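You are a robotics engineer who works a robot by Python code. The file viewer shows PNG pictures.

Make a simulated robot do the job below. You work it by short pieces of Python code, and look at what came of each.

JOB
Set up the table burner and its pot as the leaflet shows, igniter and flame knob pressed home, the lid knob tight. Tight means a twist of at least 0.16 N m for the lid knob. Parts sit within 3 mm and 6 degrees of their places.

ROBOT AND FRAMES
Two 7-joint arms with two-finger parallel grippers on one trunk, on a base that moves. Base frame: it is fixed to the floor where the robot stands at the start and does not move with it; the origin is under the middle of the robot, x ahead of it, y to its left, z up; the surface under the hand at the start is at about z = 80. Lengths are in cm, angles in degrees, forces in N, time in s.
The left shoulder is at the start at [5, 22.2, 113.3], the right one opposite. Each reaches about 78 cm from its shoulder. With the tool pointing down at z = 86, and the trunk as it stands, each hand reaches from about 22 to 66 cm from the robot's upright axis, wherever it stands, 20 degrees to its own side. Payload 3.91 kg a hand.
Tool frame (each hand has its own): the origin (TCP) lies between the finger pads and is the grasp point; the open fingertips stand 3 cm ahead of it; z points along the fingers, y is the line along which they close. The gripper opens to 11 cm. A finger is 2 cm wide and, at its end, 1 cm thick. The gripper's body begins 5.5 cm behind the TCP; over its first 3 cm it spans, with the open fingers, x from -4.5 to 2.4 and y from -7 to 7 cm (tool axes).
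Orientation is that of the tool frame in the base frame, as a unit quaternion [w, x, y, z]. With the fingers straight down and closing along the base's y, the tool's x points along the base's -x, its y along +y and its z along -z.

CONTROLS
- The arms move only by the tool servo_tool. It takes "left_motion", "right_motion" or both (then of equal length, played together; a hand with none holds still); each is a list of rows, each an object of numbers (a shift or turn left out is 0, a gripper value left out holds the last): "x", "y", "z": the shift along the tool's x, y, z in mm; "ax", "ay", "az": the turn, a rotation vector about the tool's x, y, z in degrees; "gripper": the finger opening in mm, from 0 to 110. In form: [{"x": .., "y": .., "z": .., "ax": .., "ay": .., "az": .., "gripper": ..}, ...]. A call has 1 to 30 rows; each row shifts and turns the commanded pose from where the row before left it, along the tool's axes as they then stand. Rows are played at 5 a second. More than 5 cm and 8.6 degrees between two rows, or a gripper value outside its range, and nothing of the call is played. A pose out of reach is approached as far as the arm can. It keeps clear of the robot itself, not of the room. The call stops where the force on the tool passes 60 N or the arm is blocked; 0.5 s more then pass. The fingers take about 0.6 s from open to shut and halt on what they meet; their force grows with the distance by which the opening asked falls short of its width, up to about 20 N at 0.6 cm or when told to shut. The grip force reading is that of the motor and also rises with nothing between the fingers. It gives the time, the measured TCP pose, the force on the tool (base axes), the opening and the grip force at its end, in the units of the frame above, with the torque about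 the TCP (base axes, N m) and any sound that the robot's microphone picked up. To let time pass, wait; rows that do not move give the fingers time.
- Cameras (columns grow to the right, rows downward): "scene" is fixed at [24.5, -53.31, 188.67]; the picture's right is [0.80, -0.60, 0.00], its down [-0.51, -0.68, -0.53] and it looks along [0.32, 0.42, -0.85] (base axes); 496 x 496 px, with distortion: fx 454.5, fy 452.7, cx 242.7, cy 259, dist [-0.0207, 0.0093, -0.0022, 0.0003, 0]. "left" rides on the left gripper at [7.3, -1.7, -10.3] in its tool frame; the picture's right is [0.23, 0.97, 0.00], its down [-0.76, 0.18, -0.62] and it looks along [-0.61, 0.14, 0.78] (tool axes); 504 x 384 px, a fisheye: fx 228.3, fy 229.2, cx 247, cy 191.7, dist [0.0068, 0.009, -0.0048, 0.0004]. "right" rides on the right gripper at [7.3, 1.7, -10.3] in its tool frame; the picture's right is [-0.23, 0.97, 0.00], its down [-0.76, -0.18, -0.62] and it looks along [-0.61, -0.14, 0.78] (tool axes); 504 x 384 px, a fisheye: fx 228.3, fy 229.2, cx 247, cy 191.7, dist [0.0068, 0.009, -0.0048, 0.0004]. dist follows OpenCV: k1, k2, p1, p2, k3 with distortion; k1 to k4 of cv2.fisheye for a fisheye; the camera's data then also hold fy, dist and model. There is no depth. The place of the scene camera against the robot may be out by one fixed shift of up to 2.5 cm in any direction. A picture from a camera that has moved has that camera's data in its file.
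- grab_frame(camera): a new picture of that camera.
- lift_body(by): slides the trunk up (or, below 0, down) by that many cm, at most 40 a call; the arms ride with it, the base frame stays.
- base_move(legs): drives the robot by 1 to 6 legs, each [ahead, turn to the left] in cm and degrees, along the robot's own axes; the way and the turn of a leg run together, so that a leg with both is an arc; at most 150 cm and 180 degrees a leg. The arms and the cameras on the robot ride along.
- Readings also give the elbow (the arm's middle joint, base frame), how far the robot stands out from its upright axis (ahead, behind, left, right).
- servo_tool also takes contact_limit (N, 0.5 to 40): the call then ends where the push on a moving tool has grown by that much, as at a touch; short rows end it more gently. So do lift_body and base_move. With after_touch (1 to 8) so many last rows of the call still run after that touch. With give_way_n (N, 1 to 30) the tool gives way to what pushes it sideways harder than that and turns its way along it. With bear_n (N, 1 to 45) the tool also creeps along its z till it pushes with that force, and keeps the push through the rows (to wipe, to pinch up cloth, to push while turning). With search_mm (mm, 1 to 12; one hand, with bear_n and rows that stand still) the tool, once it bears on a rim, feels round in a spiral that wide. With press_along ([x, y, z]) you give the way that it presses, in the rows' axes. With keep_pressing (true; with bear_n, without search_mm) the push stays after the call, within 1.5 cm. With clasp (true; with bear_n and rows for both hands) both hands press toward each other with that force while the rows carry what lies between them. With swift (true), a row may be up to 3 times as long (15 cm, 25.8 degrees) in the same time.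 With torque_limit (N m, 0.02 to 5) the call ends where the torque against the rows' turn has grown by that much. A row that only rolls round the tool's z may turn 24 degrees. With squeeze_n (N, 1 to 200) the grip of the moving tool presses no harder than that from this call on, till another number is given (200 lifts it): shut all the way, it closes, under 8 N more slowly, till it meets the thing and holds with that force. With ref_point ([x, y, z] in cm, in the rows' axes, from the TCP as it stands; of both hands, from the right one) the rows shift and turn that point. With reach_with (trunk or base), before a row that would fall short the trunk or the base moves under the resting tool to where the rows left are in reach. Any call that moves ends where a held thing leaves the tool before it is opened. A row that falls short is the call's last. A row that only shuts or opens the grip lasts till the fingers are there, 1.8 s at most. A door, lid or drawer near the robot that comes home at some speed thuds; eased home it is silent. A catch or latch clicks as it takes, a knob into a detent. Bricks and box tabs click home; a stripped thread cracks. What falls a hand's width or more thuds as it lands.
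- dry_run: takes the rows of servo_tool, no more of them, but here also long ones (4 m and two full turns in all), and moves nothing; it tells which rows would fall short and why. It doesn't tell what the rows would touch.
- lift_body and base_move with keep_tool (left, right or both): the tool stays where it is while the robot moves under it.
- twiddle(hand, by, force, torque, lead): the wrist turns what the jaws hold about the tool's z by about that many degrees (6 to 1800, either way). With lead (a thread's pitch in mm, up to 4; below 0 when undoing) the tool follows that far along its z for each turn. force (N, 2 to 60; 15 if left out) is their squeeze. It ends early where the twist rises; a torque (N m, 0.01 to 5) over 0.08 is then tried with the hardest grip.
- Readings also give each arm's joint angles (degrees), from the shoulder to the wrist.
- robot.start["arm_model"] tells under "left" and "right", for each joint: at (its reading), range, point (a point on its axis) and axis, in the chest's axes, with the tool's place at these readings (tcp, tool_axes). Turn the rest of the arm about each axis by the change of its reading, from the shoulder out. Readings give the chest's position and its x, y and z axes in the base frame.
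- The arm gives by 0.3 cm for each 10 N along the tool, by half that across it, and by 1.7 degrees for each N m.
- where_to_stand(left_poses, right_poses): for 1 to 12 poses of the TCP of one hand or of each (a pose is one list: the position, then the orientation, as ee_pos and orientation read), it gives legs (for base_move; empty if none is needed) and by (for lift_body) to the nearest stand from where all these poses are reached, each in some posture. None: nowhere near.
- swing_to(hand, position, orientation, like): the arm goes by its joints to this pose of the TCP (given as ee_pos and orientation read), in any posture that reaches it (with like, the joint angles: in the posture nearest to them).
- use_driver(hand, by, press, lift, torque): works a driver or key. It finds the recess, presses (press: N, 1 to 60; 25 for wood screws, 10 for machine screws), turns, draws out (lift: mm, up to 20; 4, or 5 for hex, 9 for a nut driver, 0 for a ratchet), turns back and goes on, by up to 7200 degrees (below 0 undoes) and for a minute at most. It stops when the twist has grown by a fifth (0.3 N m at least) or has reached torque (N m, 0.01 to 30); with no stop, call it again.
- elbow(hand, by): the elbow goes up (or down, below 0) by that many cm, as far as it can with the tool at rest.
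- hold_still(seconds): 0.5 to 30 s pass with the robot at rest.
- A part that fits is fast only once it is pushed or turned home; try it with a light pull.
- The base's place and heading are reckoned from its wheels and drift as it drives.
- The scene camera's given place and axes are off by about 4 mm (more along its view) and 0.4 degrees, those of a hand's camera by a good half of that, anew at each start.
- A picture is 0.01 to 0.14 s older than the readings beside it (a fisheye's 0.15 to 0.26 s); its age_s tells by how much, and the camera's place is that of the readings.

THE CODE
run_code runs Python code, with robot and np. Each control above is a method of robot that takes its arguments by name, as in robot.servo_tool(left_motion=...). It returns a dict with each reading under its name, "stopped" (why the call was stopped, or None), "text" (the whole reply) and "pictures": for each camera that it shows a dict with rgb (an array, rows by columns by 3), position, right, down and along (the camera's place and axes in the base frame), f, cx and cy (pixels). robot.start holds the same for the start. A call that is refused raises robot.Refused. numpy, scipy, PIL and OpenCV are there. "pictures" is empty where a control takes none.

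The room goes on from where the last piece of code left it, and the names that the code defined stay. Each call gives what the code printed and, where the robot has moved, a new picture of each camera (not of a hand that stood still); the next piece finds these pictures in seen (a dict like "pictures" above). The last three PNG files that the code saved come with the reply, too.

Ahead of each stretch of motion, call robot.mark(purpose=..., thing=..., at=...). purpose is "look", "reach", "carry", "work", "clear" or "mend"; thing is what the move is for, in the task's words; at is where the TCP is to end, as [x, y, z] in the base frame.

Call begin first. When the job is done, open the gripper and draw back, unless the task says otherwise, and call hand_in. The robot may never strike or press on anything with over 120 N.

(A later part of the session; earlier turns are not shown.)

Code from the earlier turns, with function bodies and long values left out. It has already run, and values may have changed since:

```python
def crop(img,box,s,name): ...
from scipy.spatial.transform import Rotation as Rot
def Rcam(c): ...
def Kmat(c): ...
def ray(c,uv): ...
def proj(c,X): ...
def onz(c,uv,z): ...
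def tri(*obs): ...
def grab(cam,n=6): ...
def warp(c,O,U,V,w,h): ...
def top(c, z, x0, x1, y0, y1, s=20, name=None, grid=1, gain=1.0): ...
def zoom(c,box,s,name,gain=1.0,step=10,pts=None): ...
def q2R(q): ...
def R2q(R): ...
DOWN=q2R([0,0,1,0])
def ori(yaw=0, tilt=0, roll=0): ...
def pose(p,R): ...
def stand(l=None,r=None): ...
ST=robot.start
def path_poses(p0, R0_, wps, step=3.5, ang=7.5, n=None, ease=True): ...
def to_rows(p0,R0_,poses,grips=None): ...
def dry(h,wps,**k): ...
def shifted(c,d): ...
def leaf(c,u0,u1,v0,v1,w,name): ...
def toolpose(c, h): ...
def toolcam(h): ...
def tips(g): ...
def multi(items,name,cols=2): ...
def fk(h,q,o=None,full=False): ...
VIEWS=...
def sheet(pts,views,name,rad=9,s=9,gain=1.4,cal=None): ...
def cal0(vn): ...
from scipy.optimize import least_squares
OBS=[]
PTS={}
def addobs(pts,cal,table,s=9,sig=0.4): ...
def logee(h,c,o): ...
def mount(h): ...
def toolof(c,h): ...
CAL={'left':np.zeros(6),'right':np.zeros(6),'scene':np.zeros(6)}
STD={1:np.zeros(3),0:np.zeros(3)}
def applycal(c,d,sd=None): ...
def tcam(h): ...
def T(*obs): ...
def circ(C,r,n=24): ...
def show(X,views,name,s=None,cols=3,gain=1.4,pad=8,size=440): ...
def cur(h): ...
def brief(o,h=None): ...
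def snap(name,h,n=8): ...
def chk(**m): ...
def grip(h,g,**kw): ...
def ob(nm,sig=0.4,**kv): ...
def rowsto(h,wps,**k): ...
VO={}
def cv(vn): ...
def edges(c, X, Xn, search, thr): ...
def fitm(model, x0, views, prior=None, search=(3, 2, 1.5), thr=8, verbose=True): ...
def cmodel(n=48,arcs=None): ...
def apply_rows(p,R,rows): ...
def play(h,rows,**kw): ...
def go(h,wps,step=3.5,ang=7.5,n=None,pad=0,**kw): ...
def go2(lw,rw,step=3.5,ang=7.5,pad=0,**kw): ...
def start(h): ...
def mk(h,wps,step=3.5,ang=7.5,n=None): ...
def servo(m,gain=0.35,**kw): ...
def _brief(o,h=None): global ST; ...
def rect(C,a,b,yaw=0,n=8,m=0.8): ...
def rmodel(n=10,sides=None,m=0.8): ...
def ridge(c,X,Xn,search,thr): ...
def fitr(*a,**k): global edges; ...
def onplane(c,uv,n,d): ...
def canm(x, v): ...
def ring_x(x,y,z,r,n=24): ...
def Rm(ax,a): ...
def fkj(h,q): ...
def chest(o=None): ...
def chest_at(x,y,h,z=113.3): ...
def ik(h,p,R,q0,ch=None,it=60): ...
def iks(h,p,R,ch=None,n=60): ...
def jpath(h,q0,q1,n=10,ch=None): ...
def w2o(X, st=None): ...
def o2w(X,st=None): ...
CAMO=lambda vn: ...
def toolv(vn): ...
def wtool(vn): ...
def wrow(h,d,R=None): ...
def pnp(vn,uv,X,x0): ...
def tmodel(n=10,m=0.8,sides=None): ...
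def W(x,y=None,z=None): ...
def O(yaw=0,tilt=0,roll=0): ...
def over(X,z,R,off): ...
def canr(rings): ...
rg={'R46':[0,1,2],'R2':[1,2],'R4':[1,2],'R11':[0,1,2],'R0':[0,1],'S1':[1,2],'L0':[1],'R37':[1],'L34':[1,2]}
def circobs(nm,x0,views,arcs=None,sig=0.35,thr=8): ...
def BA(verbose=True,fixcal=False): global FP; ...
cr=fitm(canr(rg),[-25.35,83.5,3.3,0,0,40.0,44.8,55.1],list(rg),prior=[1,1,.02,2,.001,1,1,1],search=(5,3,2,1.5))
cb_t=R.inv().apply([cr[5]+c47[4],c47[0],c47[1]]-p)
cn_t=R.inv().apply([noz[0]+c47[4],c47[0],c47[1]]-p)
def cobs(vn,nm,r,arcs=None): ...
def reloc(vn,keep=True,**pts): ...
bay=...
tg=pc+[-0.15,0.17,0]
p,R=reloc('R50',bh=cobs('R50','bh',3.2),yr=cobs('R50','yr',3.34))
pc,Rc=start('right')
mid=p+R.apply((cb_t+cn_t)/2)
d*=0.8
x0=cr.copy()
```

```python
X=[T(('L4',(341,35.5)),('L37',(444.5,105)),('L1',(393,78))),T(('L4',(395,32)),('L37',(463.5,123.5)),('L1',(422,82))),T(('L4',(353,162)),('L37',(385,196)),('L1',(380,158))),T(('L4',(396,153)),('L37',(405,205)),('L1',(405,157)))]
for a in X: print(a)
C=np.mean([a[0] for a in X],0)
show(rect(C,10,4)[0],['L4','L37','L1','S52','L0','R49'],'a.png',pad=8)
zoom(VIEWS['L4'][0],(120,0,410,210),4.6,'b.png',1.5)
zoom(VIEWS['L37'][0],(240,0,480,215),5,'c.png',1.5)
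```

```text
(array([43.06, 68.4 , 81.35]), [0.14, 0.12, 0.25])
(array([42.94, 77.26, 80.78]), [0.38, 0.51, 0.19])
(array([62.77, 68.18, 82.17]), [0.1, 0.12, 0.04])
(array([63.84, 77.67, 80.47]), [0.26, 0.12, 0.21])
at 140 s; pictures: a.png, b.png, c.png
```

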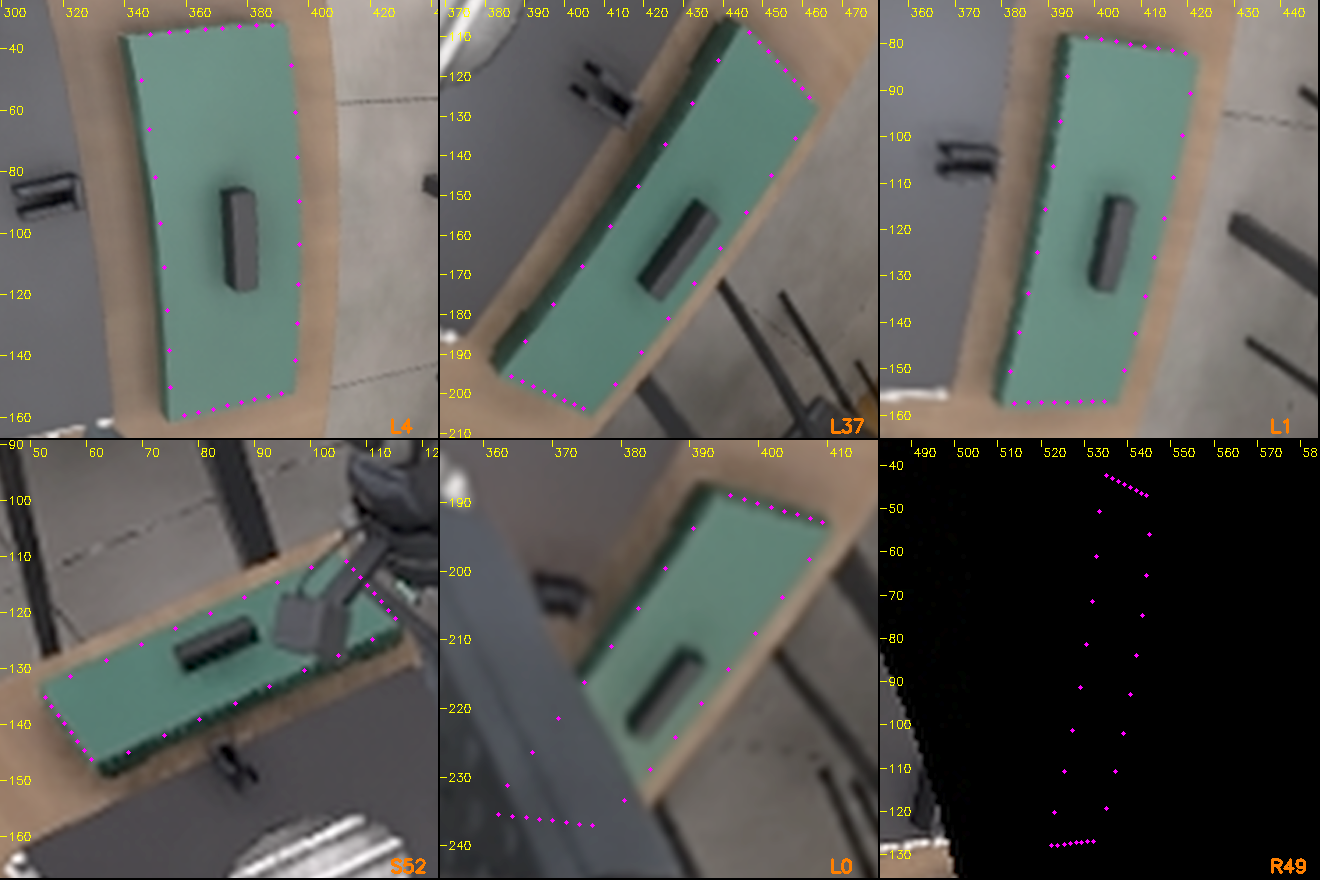

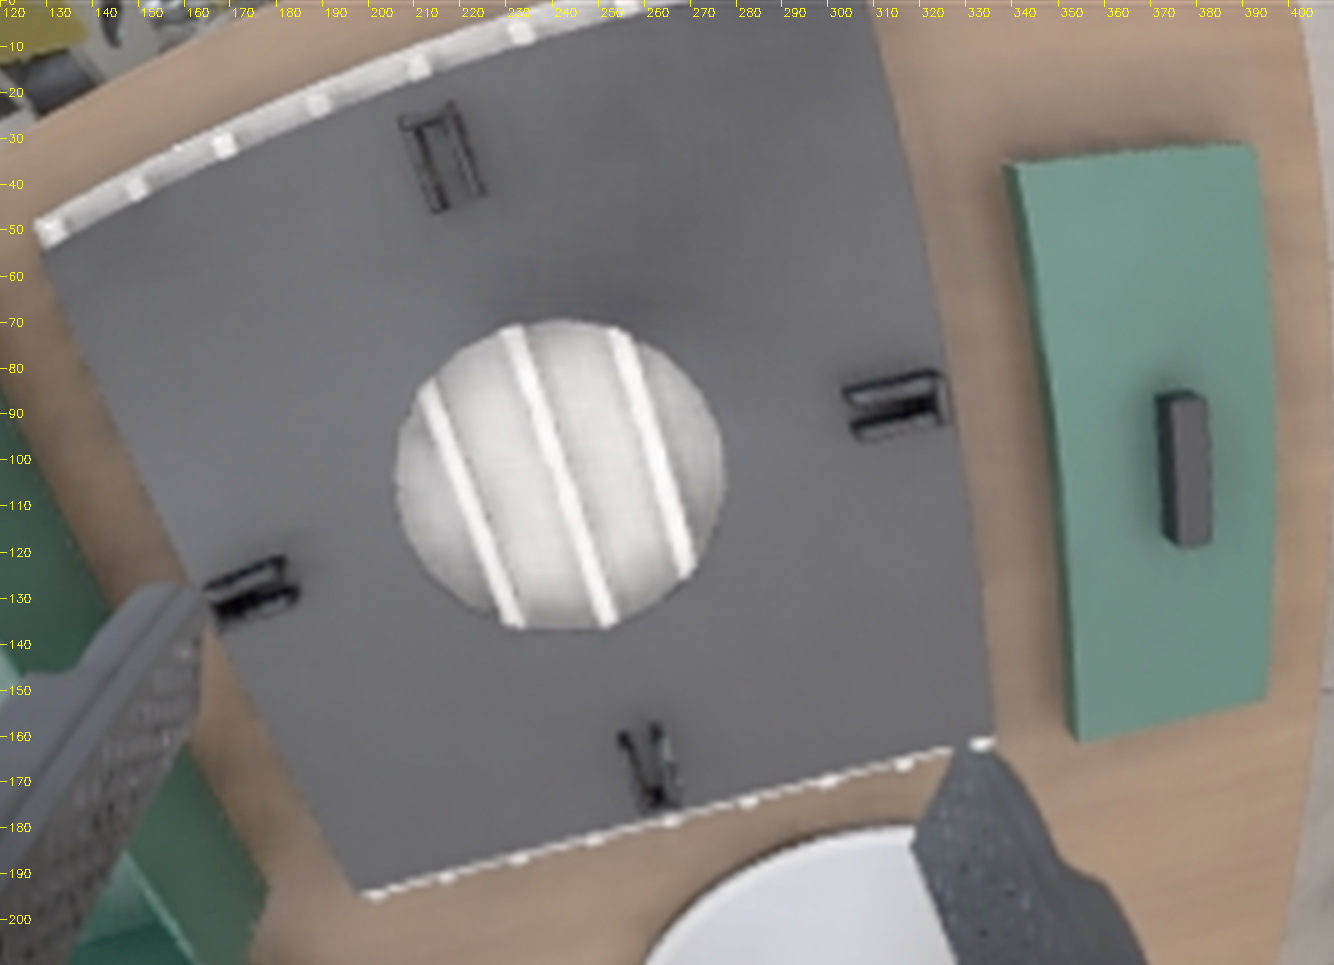

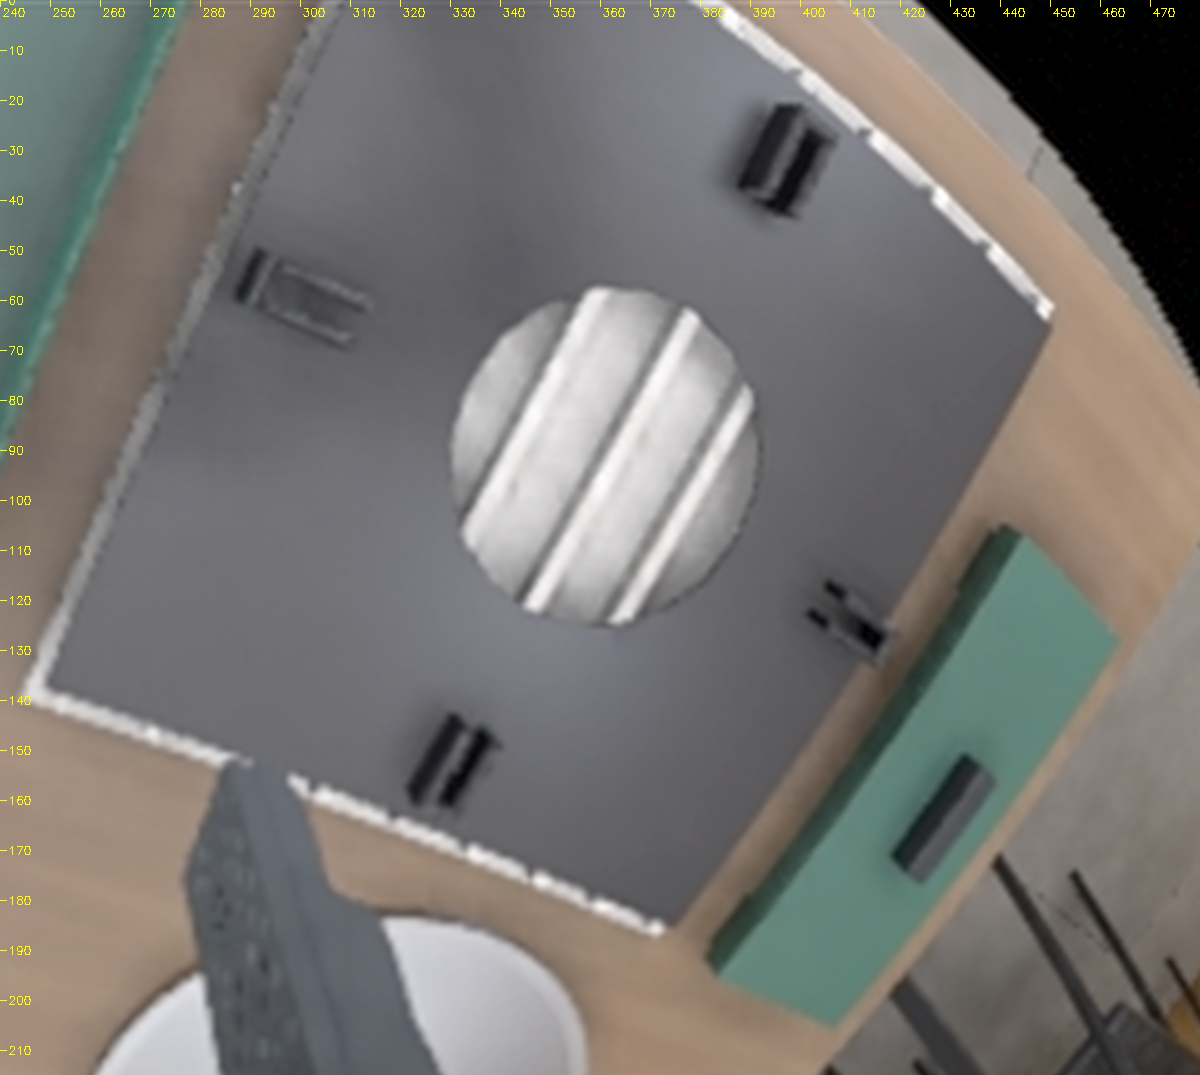

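```python
cvx=fitm(rmodel(n=14),[53.1,72.9,81.3,10,4.1,0],['L4','L37','L1','S1','L49'],prior=[1,1,1,1,1,3],search=(4,3,2,1.5))
hx=fitm(rmodel(n=8),[cvx[0],cvx[1],cvx[2]+1.2,2.5,0.65,cvx[5]],['L4','L37','L1','S1'],prior=[1,1,1,1,1,3],search=(2,1.5,1))
show(np.vstack([rect(cvx[:3],*cvx[3:])[0],rect(hx[:3],*hx[3:],n=3,m=1)[0]]),['L4','L37','S1'],'a.png',pad=8)
print(ST['left_joint angles'],ST['left_elbow'])
dry('left',[(W(54,60,98),O(0),35),(W(53.1,72.9,94),O(0),35),(W(53.1,72.9,85),O(0),35)])
for X in ([53.1,72.9,85],[52,45,95],[51.5,8.3,91],[49,46,84],[48.5,33,90]):
    q,e,el=ik('left',W(*X),O(0),ST['left_joint angles']); print(X,q.round(),round(e,2),el.round())
```

```text
[53.1  72.62 81.54 10.03  4.13  0.14] {'L4': (56, 0.15), 'L37': (56, 0.36), 'L1': (56, 0.15), 'S1': (54, 0.33), 'L49': (56, 0.41)}
[53.13 72.69 82.83  2.52  0.69  0.41] {'L4': (32, 0.15), 'L37': (32, 0.15), 'L1': (32, 0.14), 'S1': (23, 0.35)}
[101.2, 63.0, -90.3, 114.4, 98.9, -96.6, 76.4] [44.13, 64.81, 116.3]
every row is in reach
[53.1, 72.9, 85] [  89.  106. -107.   96.   88.  -73.    7.] 0.0 [ 25.  74. 113.]
[52, 45, 95] [ 95.  80. -94. 128.  92. -91.  65.] 0.0 [ 38.  70. 114.]
[51.5, 8.3, 91] [ 90.   6. -96.  83.  91. -84.  94.] 0.0 [ 51.  37. 113.]
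[49, 46, 84] [  81.   82. -105.  131.   74.  -73.   69.] 0.0 [ 37.  71. 112.]
[48.5, 33, 90] [ 89.  56. -99. 130.  84. -83.  92.] 0.0 [ 47.  62. 113.]
at 140 s; pictures: scene, a.png
```

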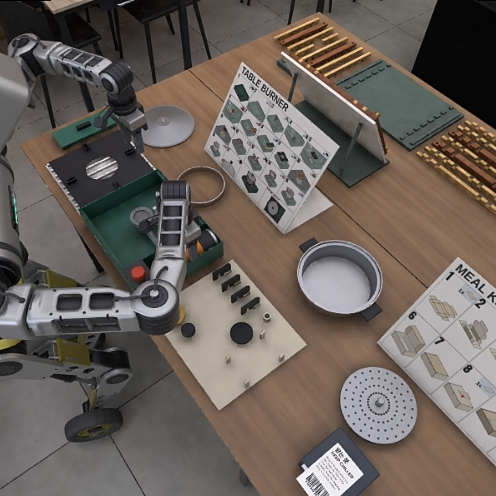

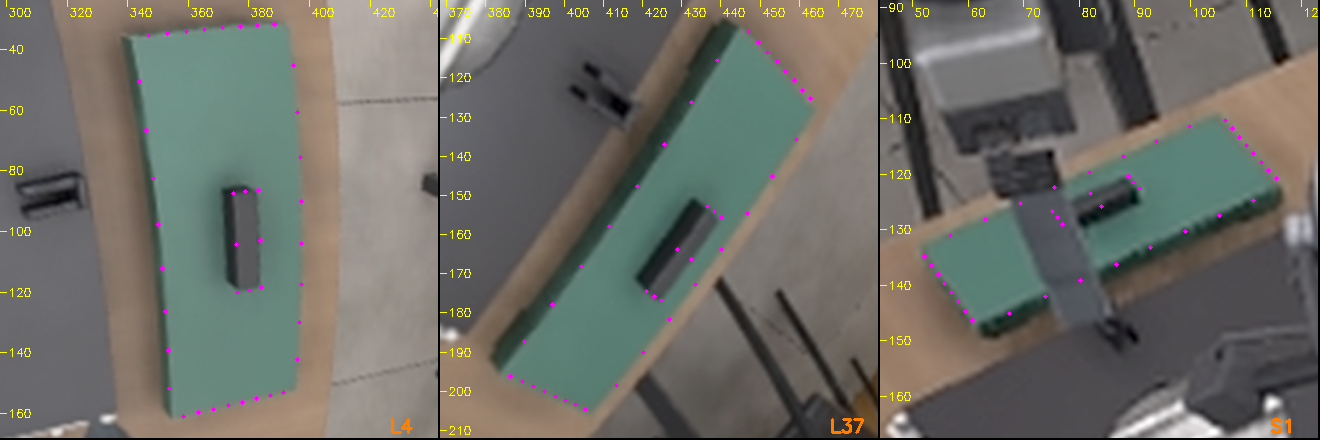

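```python
robot.mark(purpose='reach',thing='can cover',at=[52.9,72.7,84.8])
p,R=start('right')
o=go2([(W(54,60,99),O(3),35),(W(53.1,72.65,94),O(0),35),(W(53.1,72.65,89),O(0),35)],[(p+[0,0,6],R,70),(W(44,-13,100),O(0),80)])
snap('L53','left'); snap('R53','right'); snap('S53','scene')
cv53=fitm(rmodel(n=14,sides={'L53':[1,3]},m=0.7),cvx,['L53'],prior=[.001,1,.01,.01,.01,3],search=(5,3,2,1.5))
h53=fitm(rmodel(n=8),hx,['L53'],prior=[1,1,.01,.05,.05,3],search=(5,3,2,1.5))
show(np.vstack([rect(cv53[:3],*cv53[3:])[0],rect(h53[:3],*h53[3:],n=3,m=1)[0]]),['L53'],'a.png',pad=8,size=900)
zoom(VIEWS['R53'][0],(280,0,470,200),5,'b.png',1.5)
```

```text
t=143.1
 left p=[52.79, 72.96, 89.05] F=[-0.1, 0.0, 0.0] M=[-0.02, -0.02, 0.0] gap=3.51 gf=0.1 q=[94.0, 107.5, -102.1, 97.0, 87.7, -81.9, 7.5]
 right p=[43.7, -12.96, 99.89] F=[-0.1, -0.3, -0.1] M=[-0.07, -0.01, 0.01] gap=8.07 gf=0.1 q=[93.0, 58.5, -82.6, 107.1, -85.5, 98.8, -148.4]
  cam left [52.8  72.81 89.03] [ 0.002  0.    -1.   ] 0.4
  cam right [ 43.69 -12.85  99.98] [ 0.003  0.005 -1.   ] 0.1
   err vs cmd [0.21 0.1  0.03] [ 0.02 -0.12  0.16]
   err vs cmd [-0.15  0.12 -0.02] [ 0.26 -0.19 -0.17]
[53.1  72.41 81.54 10.03  4.07  0.14] {'L53': (23, 0.18)}
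[53.09 72.4  82.83  2.63  0.71  0.29] {'L53': (32, 0.16)}
at 143 s; pictures: scene, right, left, a.png, b.png
```

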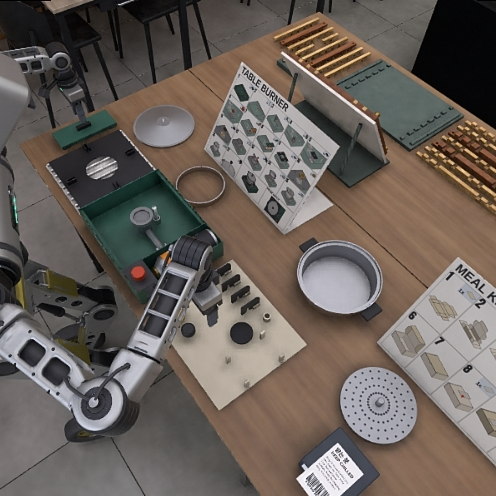

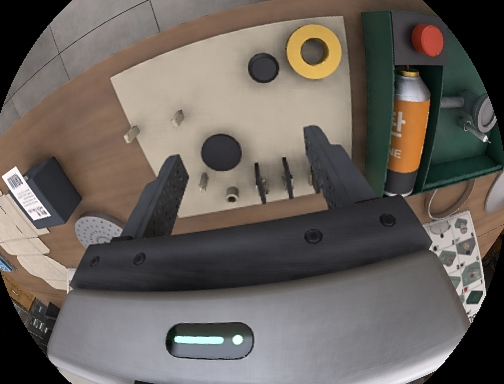

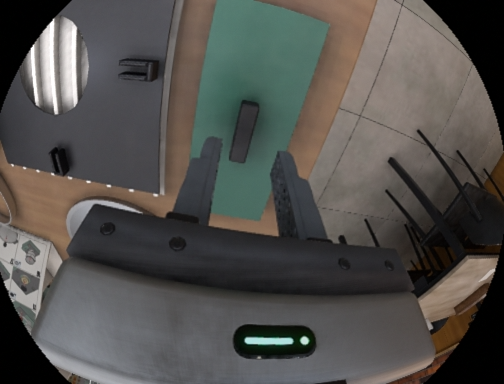

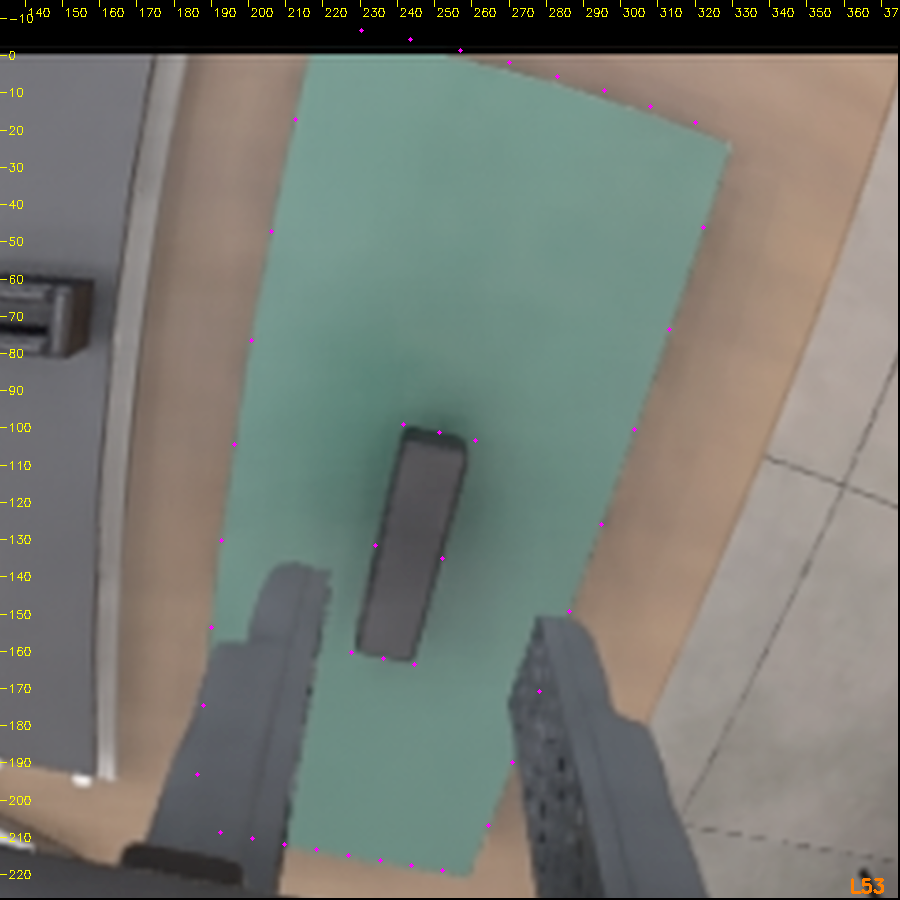

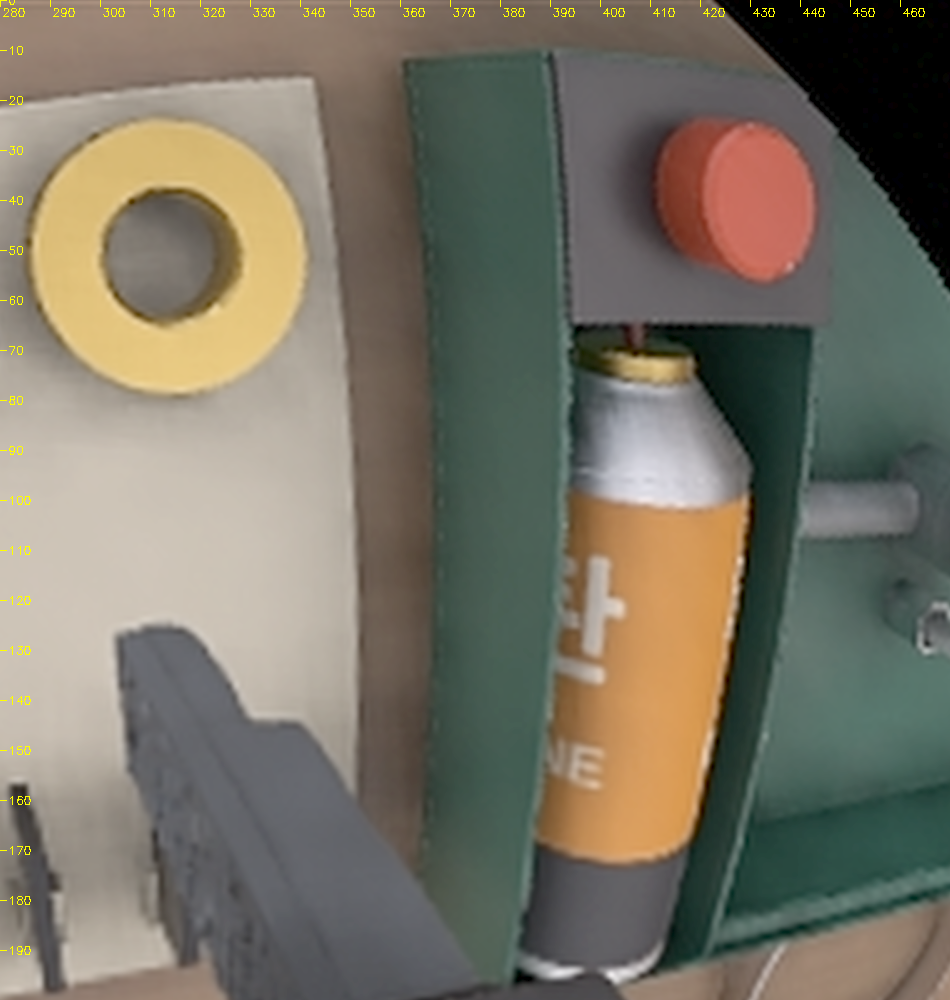

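```python
o=go('left',[(W(53.2,72.4,86.5),O(0.1),30),(W(53.2,72.4,84.75),O(0.1),30)],step=1.3,pad=1)
o=play('left',[{'gripper':0}])
snap('L54','left')
cv54=fitm(rmodel(n=14,sides={'L54':[1,2,3]},m=0.6),[53.2,72.4,81.5,10.03,4.1,0.1],['L54'],prior=[1,1,.01,.001,.05,3],search=(5,3,2,1.5))
p,R=wtool('L54'); cov_t=R.inv().apply(cv54[:3]-p); cov_R=R.inv()*Rot.from_euler('z',cv54[5],degrees=True); print(cov_t,R.apply([0,0,1]))
show(np.vstack([rect(cv54[:3],*cv54[3:])[0]]),['L54'],'a.png',pad=8,size=900)
```

```text
t=144.3
 left p=[52.76, 72.48, 84.94] F=[0.5, -0.7, 1.7] M=[-0.02, -0.02, 0.01] gap=3.02 gf=0.1 q=[93.8, 105.9, -109.8, 95.9, 87.1, -74.0, 7.9]
  cam left [52.78 72.45 84.97] [ 0.002  0.001 -1.   ] 0.0
   err vs cmd [ 0.09 -0.01  0.22] [ 0.05 -0.09 -0.32]
t=144.9
 left p=[52.75, 72.49, 84.94] F=[0.7, -0.4, 3.0] M=[-0.01, -0.03, 0.03] gap=1.36 gf=20.0 q=[93.8, 105.9, -109.8, 95.9, 87.2, -73.9, 7.8]
  cam left [52.78 72.46 84.98] [ 0.003  0.    -1.   ] 0.1
   err vs cmd [0.06 0.   0.15] [-0.01 -0.12 -0.15]
[53.22 72.43 81.5  10.03  4.14 -0.02] {'L54': (28, 0.15)}
[0.08154888 0.03103099 3.47614444] [ 0.00265562  0.00009923 -0.99999647]
at 145 s; pictures: scene, left, a.png
```

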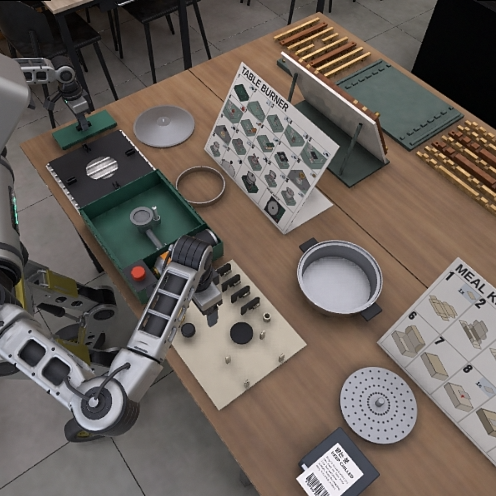

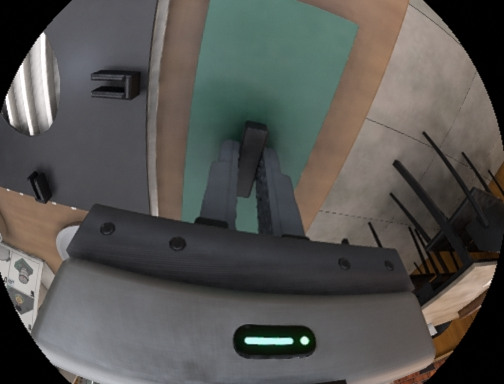

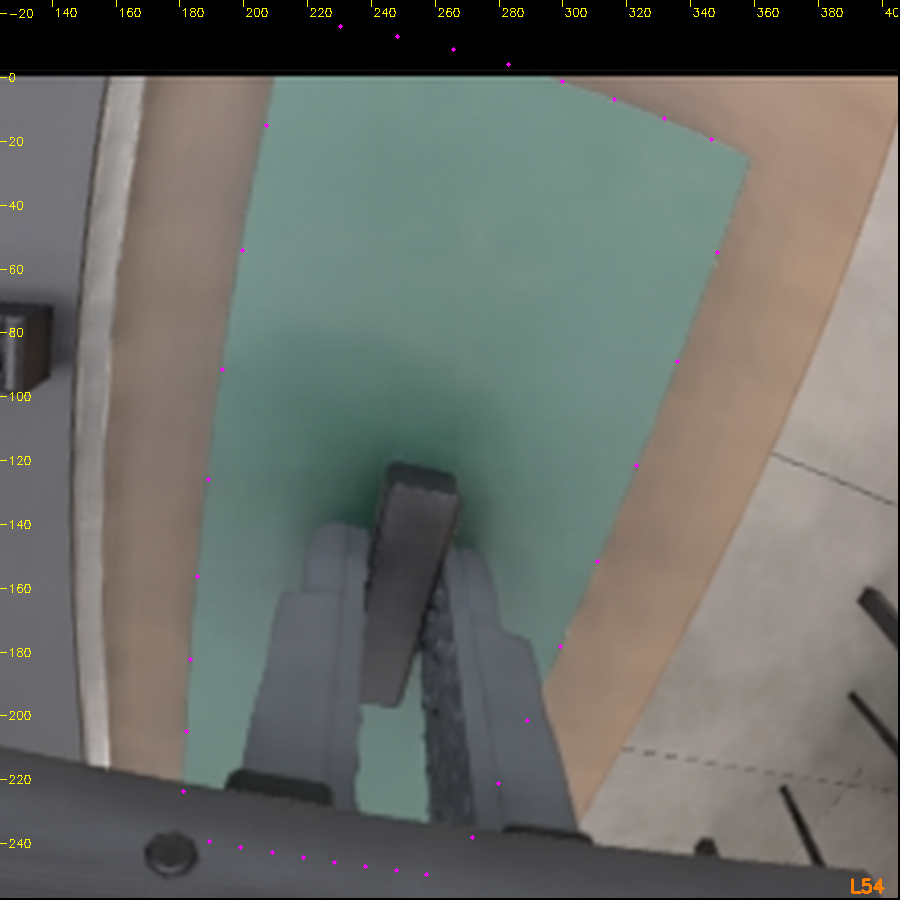

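```python
robot.mark(purpose='carry',thing='can cover',at=[51.2,8.3,91.5])
cov_t=np.array([0.09,0.02,3.1]); Rv=O(0)*DOWN.inv()*cov_R.inv()
p,R=start('left')
tg=W(51.5,8.27,94)-Rv.apply(cov_t)*[1,1,0]
o=go('left',[(p+[0,0,5],R),(W(53,62,96),O(0)),(W(52.5,40,97.5),O(0)),(W(51.6,13,97),Rv),(tg,Rv)],pad=1)
snap('L55','left'); snap('R55','right'); snap('S55','scene')
zoom(VIEWS['R55'][0],(340,0,480,210),5,'b.png',1.5)
zoom(VIEWS['L55'][0],(60,0,504,240),3,'a.png',1.4)
```

```text
t=150.1
 left p=[51.27, 8.25, 93.66] F=[0.4, 0.3, -0.7] M=[0.01, 0.01, 0.04] gap=1.36 gf=19.4 q=[92.8, 6.2, -95.0, 82.9, 93.3, -85.7, 93.6]
  cam left [51.46  8.19 93.64] [ 0.004  0.002 -1.   ] -0.1
   err vs cmd [ 0.13 -0.12 -0.36] [ 0.13 -0.05 -0.17]
at 150 s; pictures: scene, left, b.png, a.png
```

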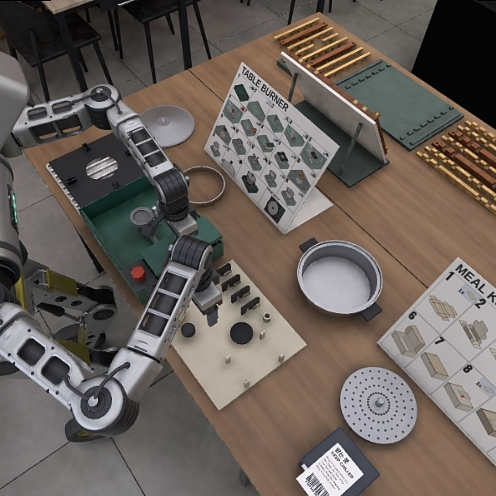

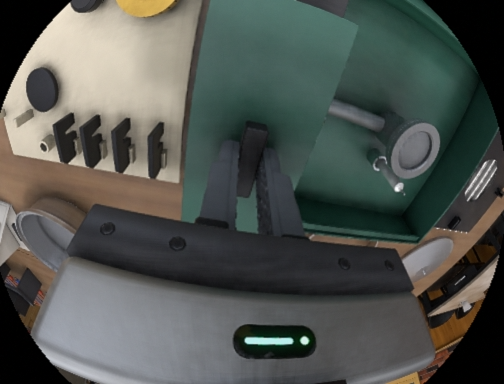

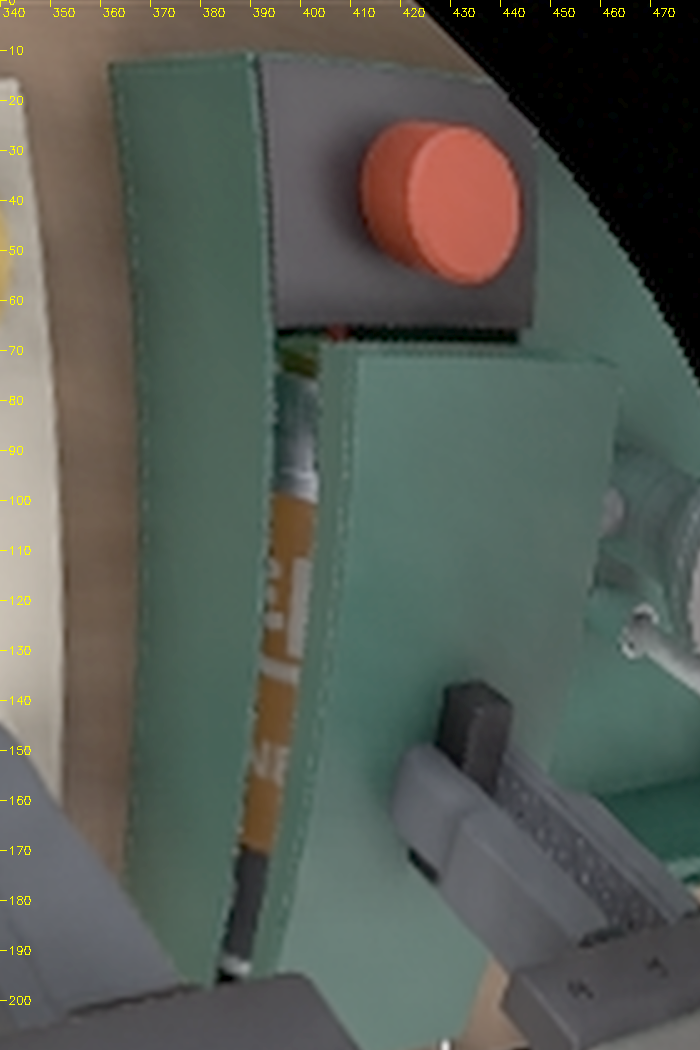

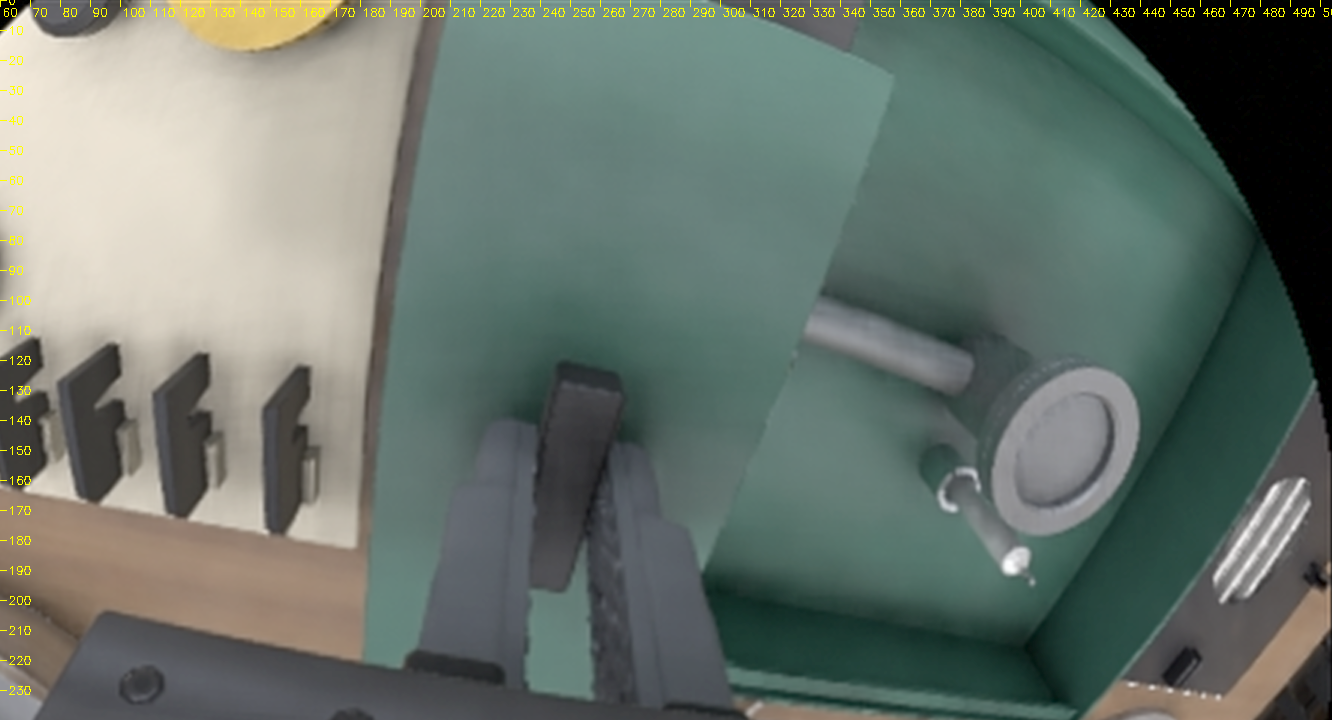

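```python
p,R=reloc('L55',bh=cobs('L55','bh',3.2),m2=(179,182.7),hold=(46,145.5),sock=(379.5,163),BL=(419.5,240.5))
print('cover',p+R.apply(cov_t),np.degrees((R*cov_R).as_rotvec()))
reloc('R55',yr=cobs('R55','yr',3.34),m1=(343.3,15.5),m4=(110.5,78),hold=(232.5,195.5),FR=(390,10.7))
c=cv('R55'); zc=(p+R.apply(cov_t))[2]
print('cover front corners',onz(c,[(411.3,71.3),(463.3,72)],zc).round(2))
print('panel far corners',onz(c,[(395,65.3),(446.3,65.3)],87.3).round(2))
print('L',onz(cv('L55'),[(358,25)],zc).round(2),onz(cv('L55'),[(346,9),(343,18)],87.3).round(2))
print(T(('R55',(463.3,72)),('L55',(358,25))))
```

```text
reloc L55 [-0.04 -0.09 -0.22  0.05 -0.14  0.08] res [-0.3 -0.2  0.9 -0.2 -2.  -0.   1.2 -0.3 -2.1  3.1] tool [51.51  8.02 93.74] [ 0.003  0.001 -1.   ] -0.47
cover [51.42832337  8.04114972 90.64462557] [ 0.06044768 -0.01974693 -0.32435873]
reloc R55 [-0.04 -0.07  0.02 -0.09  0.01  0.04] res [ 0.1 -0.1  0.1  0.3  0.6 -0.5 -0.4  2.9 -0.4 -0.4] tool [ 43.84 -12.88  99.82] [ 0.005  0.004 -1.   ] -0.12
cover front corners [[41.45  3.89 90.64]
 [41.37 11.86 90.64]]
panel far corners [[41.52  4.19 87.3 ]
 [41.41 12.33 87.3 ]]
L [41.54 12.05 90.64] [[40.11 12.32 87.3 ]
 [40.85 12.31 87.3 ]]
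(array([41.46, 12.19, 90.35]), [0.03, 0.03])
at 150 s; pictures: none, as the robot has not moved
```

```python
pc,Rc=start('left'); Rc=Rot.from_euler('z',0.35,degrees=True)*Rc; tg=pc+[0.12,0.2,0]
o=go('left',[(tg+[0,0,-0.6],Rc),(tg+[0,0,-3.0],Rc)],step=0.3,contact_limit=4)
snap('L56','left'); snap('R56','right'); snap('S56','scene'); VO['R56']=VO['R55']
zoom(VIEWS['R56'][0],(340,0,480,210),5,'b.png',1.6)
print(T(('R56',(450,69)),('L56',(358,25))))
```

```text
t=153.0
 left p=[51.48, 8.35, 91.55] F=[-0.7, -1.1, 0.6] M=[-0.07, 0.02, -0.07] gap=1.36 gf=19.5 q=[90.6, 6.5, -96.2, 83.0, 91.2, -83.9, 94.0]
 | stopped in row 12 (left hand): the force on the tool changed by as much as was asked; the commanded pose now lies on the row's line, as far along as the tool got
  cam left [51.46  8.3  91.48] [ 0.002 -0.002 -1.   ] 0.3
(array([41.65, 12.25, 88.1 ]), [0.03, 0.03])
at 153 s; pictures: scene, left, b.png
```

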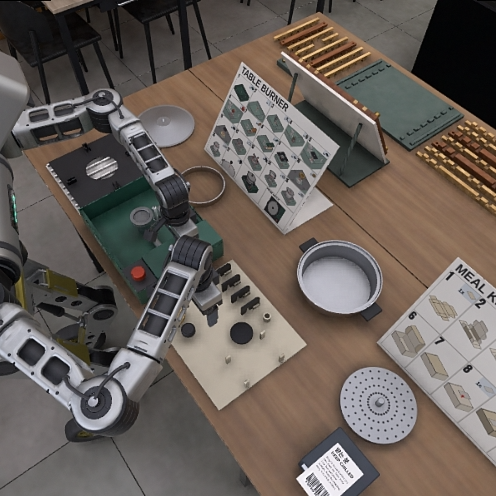

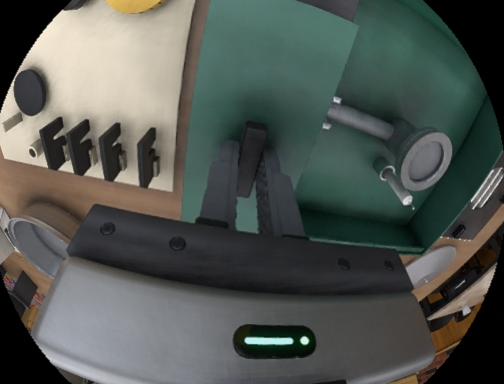

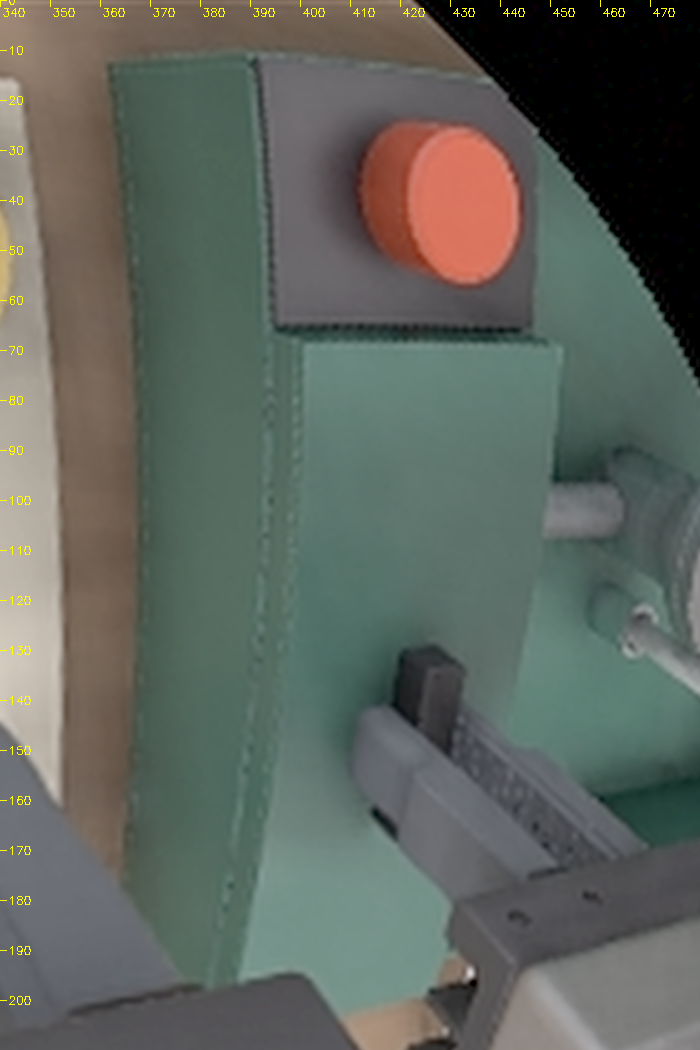

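```python
X,e=T(('L4',(242,103)),('L37',(361.5,91)),('L1',(327.5,102))); print(X,e)
hl=fitm(cmodel(),[*X,4.6],['L4','L37','L1','L49','L53','S53'],search=(4,3,2,1.5))
tp=fitm(rmodel(n=14,m=0.9,sides={'L4':[0,1,2,3],'L37':[0,1,2,3],'L53':[0,1]}),[hl[0],hl[1],hl[2],12.8,12.2,0],['L4','L37','L1','L53','S53'],prior=[1,1,.05,1,1,3],search=(4,3,2,1.5))
show(np.vstack([rect(tp[:3],*tp[3:],n=14)[0],circ(hl[:3],hl[3])]),['L4','L37','L1','S53'],'a.png',pad=8,size=660,cols=2)
zoom(VIEWS['L22'][0],(100,0,370,230),4.8,'b.png',1.8)
zoom(VIEWS['L37'][0],(0,0,290,160),4.6,'c.png',1.8)
```

```text
[49.5  53.27 80.51] [0.04, 0.02, 0.06]
[49.55 53.12 81.15  4.93] {'L4': (48, 0.38), 'L37': (47, 0.32), 'L1': (48, 0.16), 'L49': (46, 0.63), 'L53': (38, 0.71), 'S53': (44, 0.35)}
[49.55 53.16 81.26 12.66 12.23  0.22] {'L4': (47, 0.24), 'L37': (46, 0.16), 'L1': (54, 0.17), 'L53': (24, 0.41), 'S53': (41, 0.18)}
at 153 s; pictures: a.png, b.png, c.png
```

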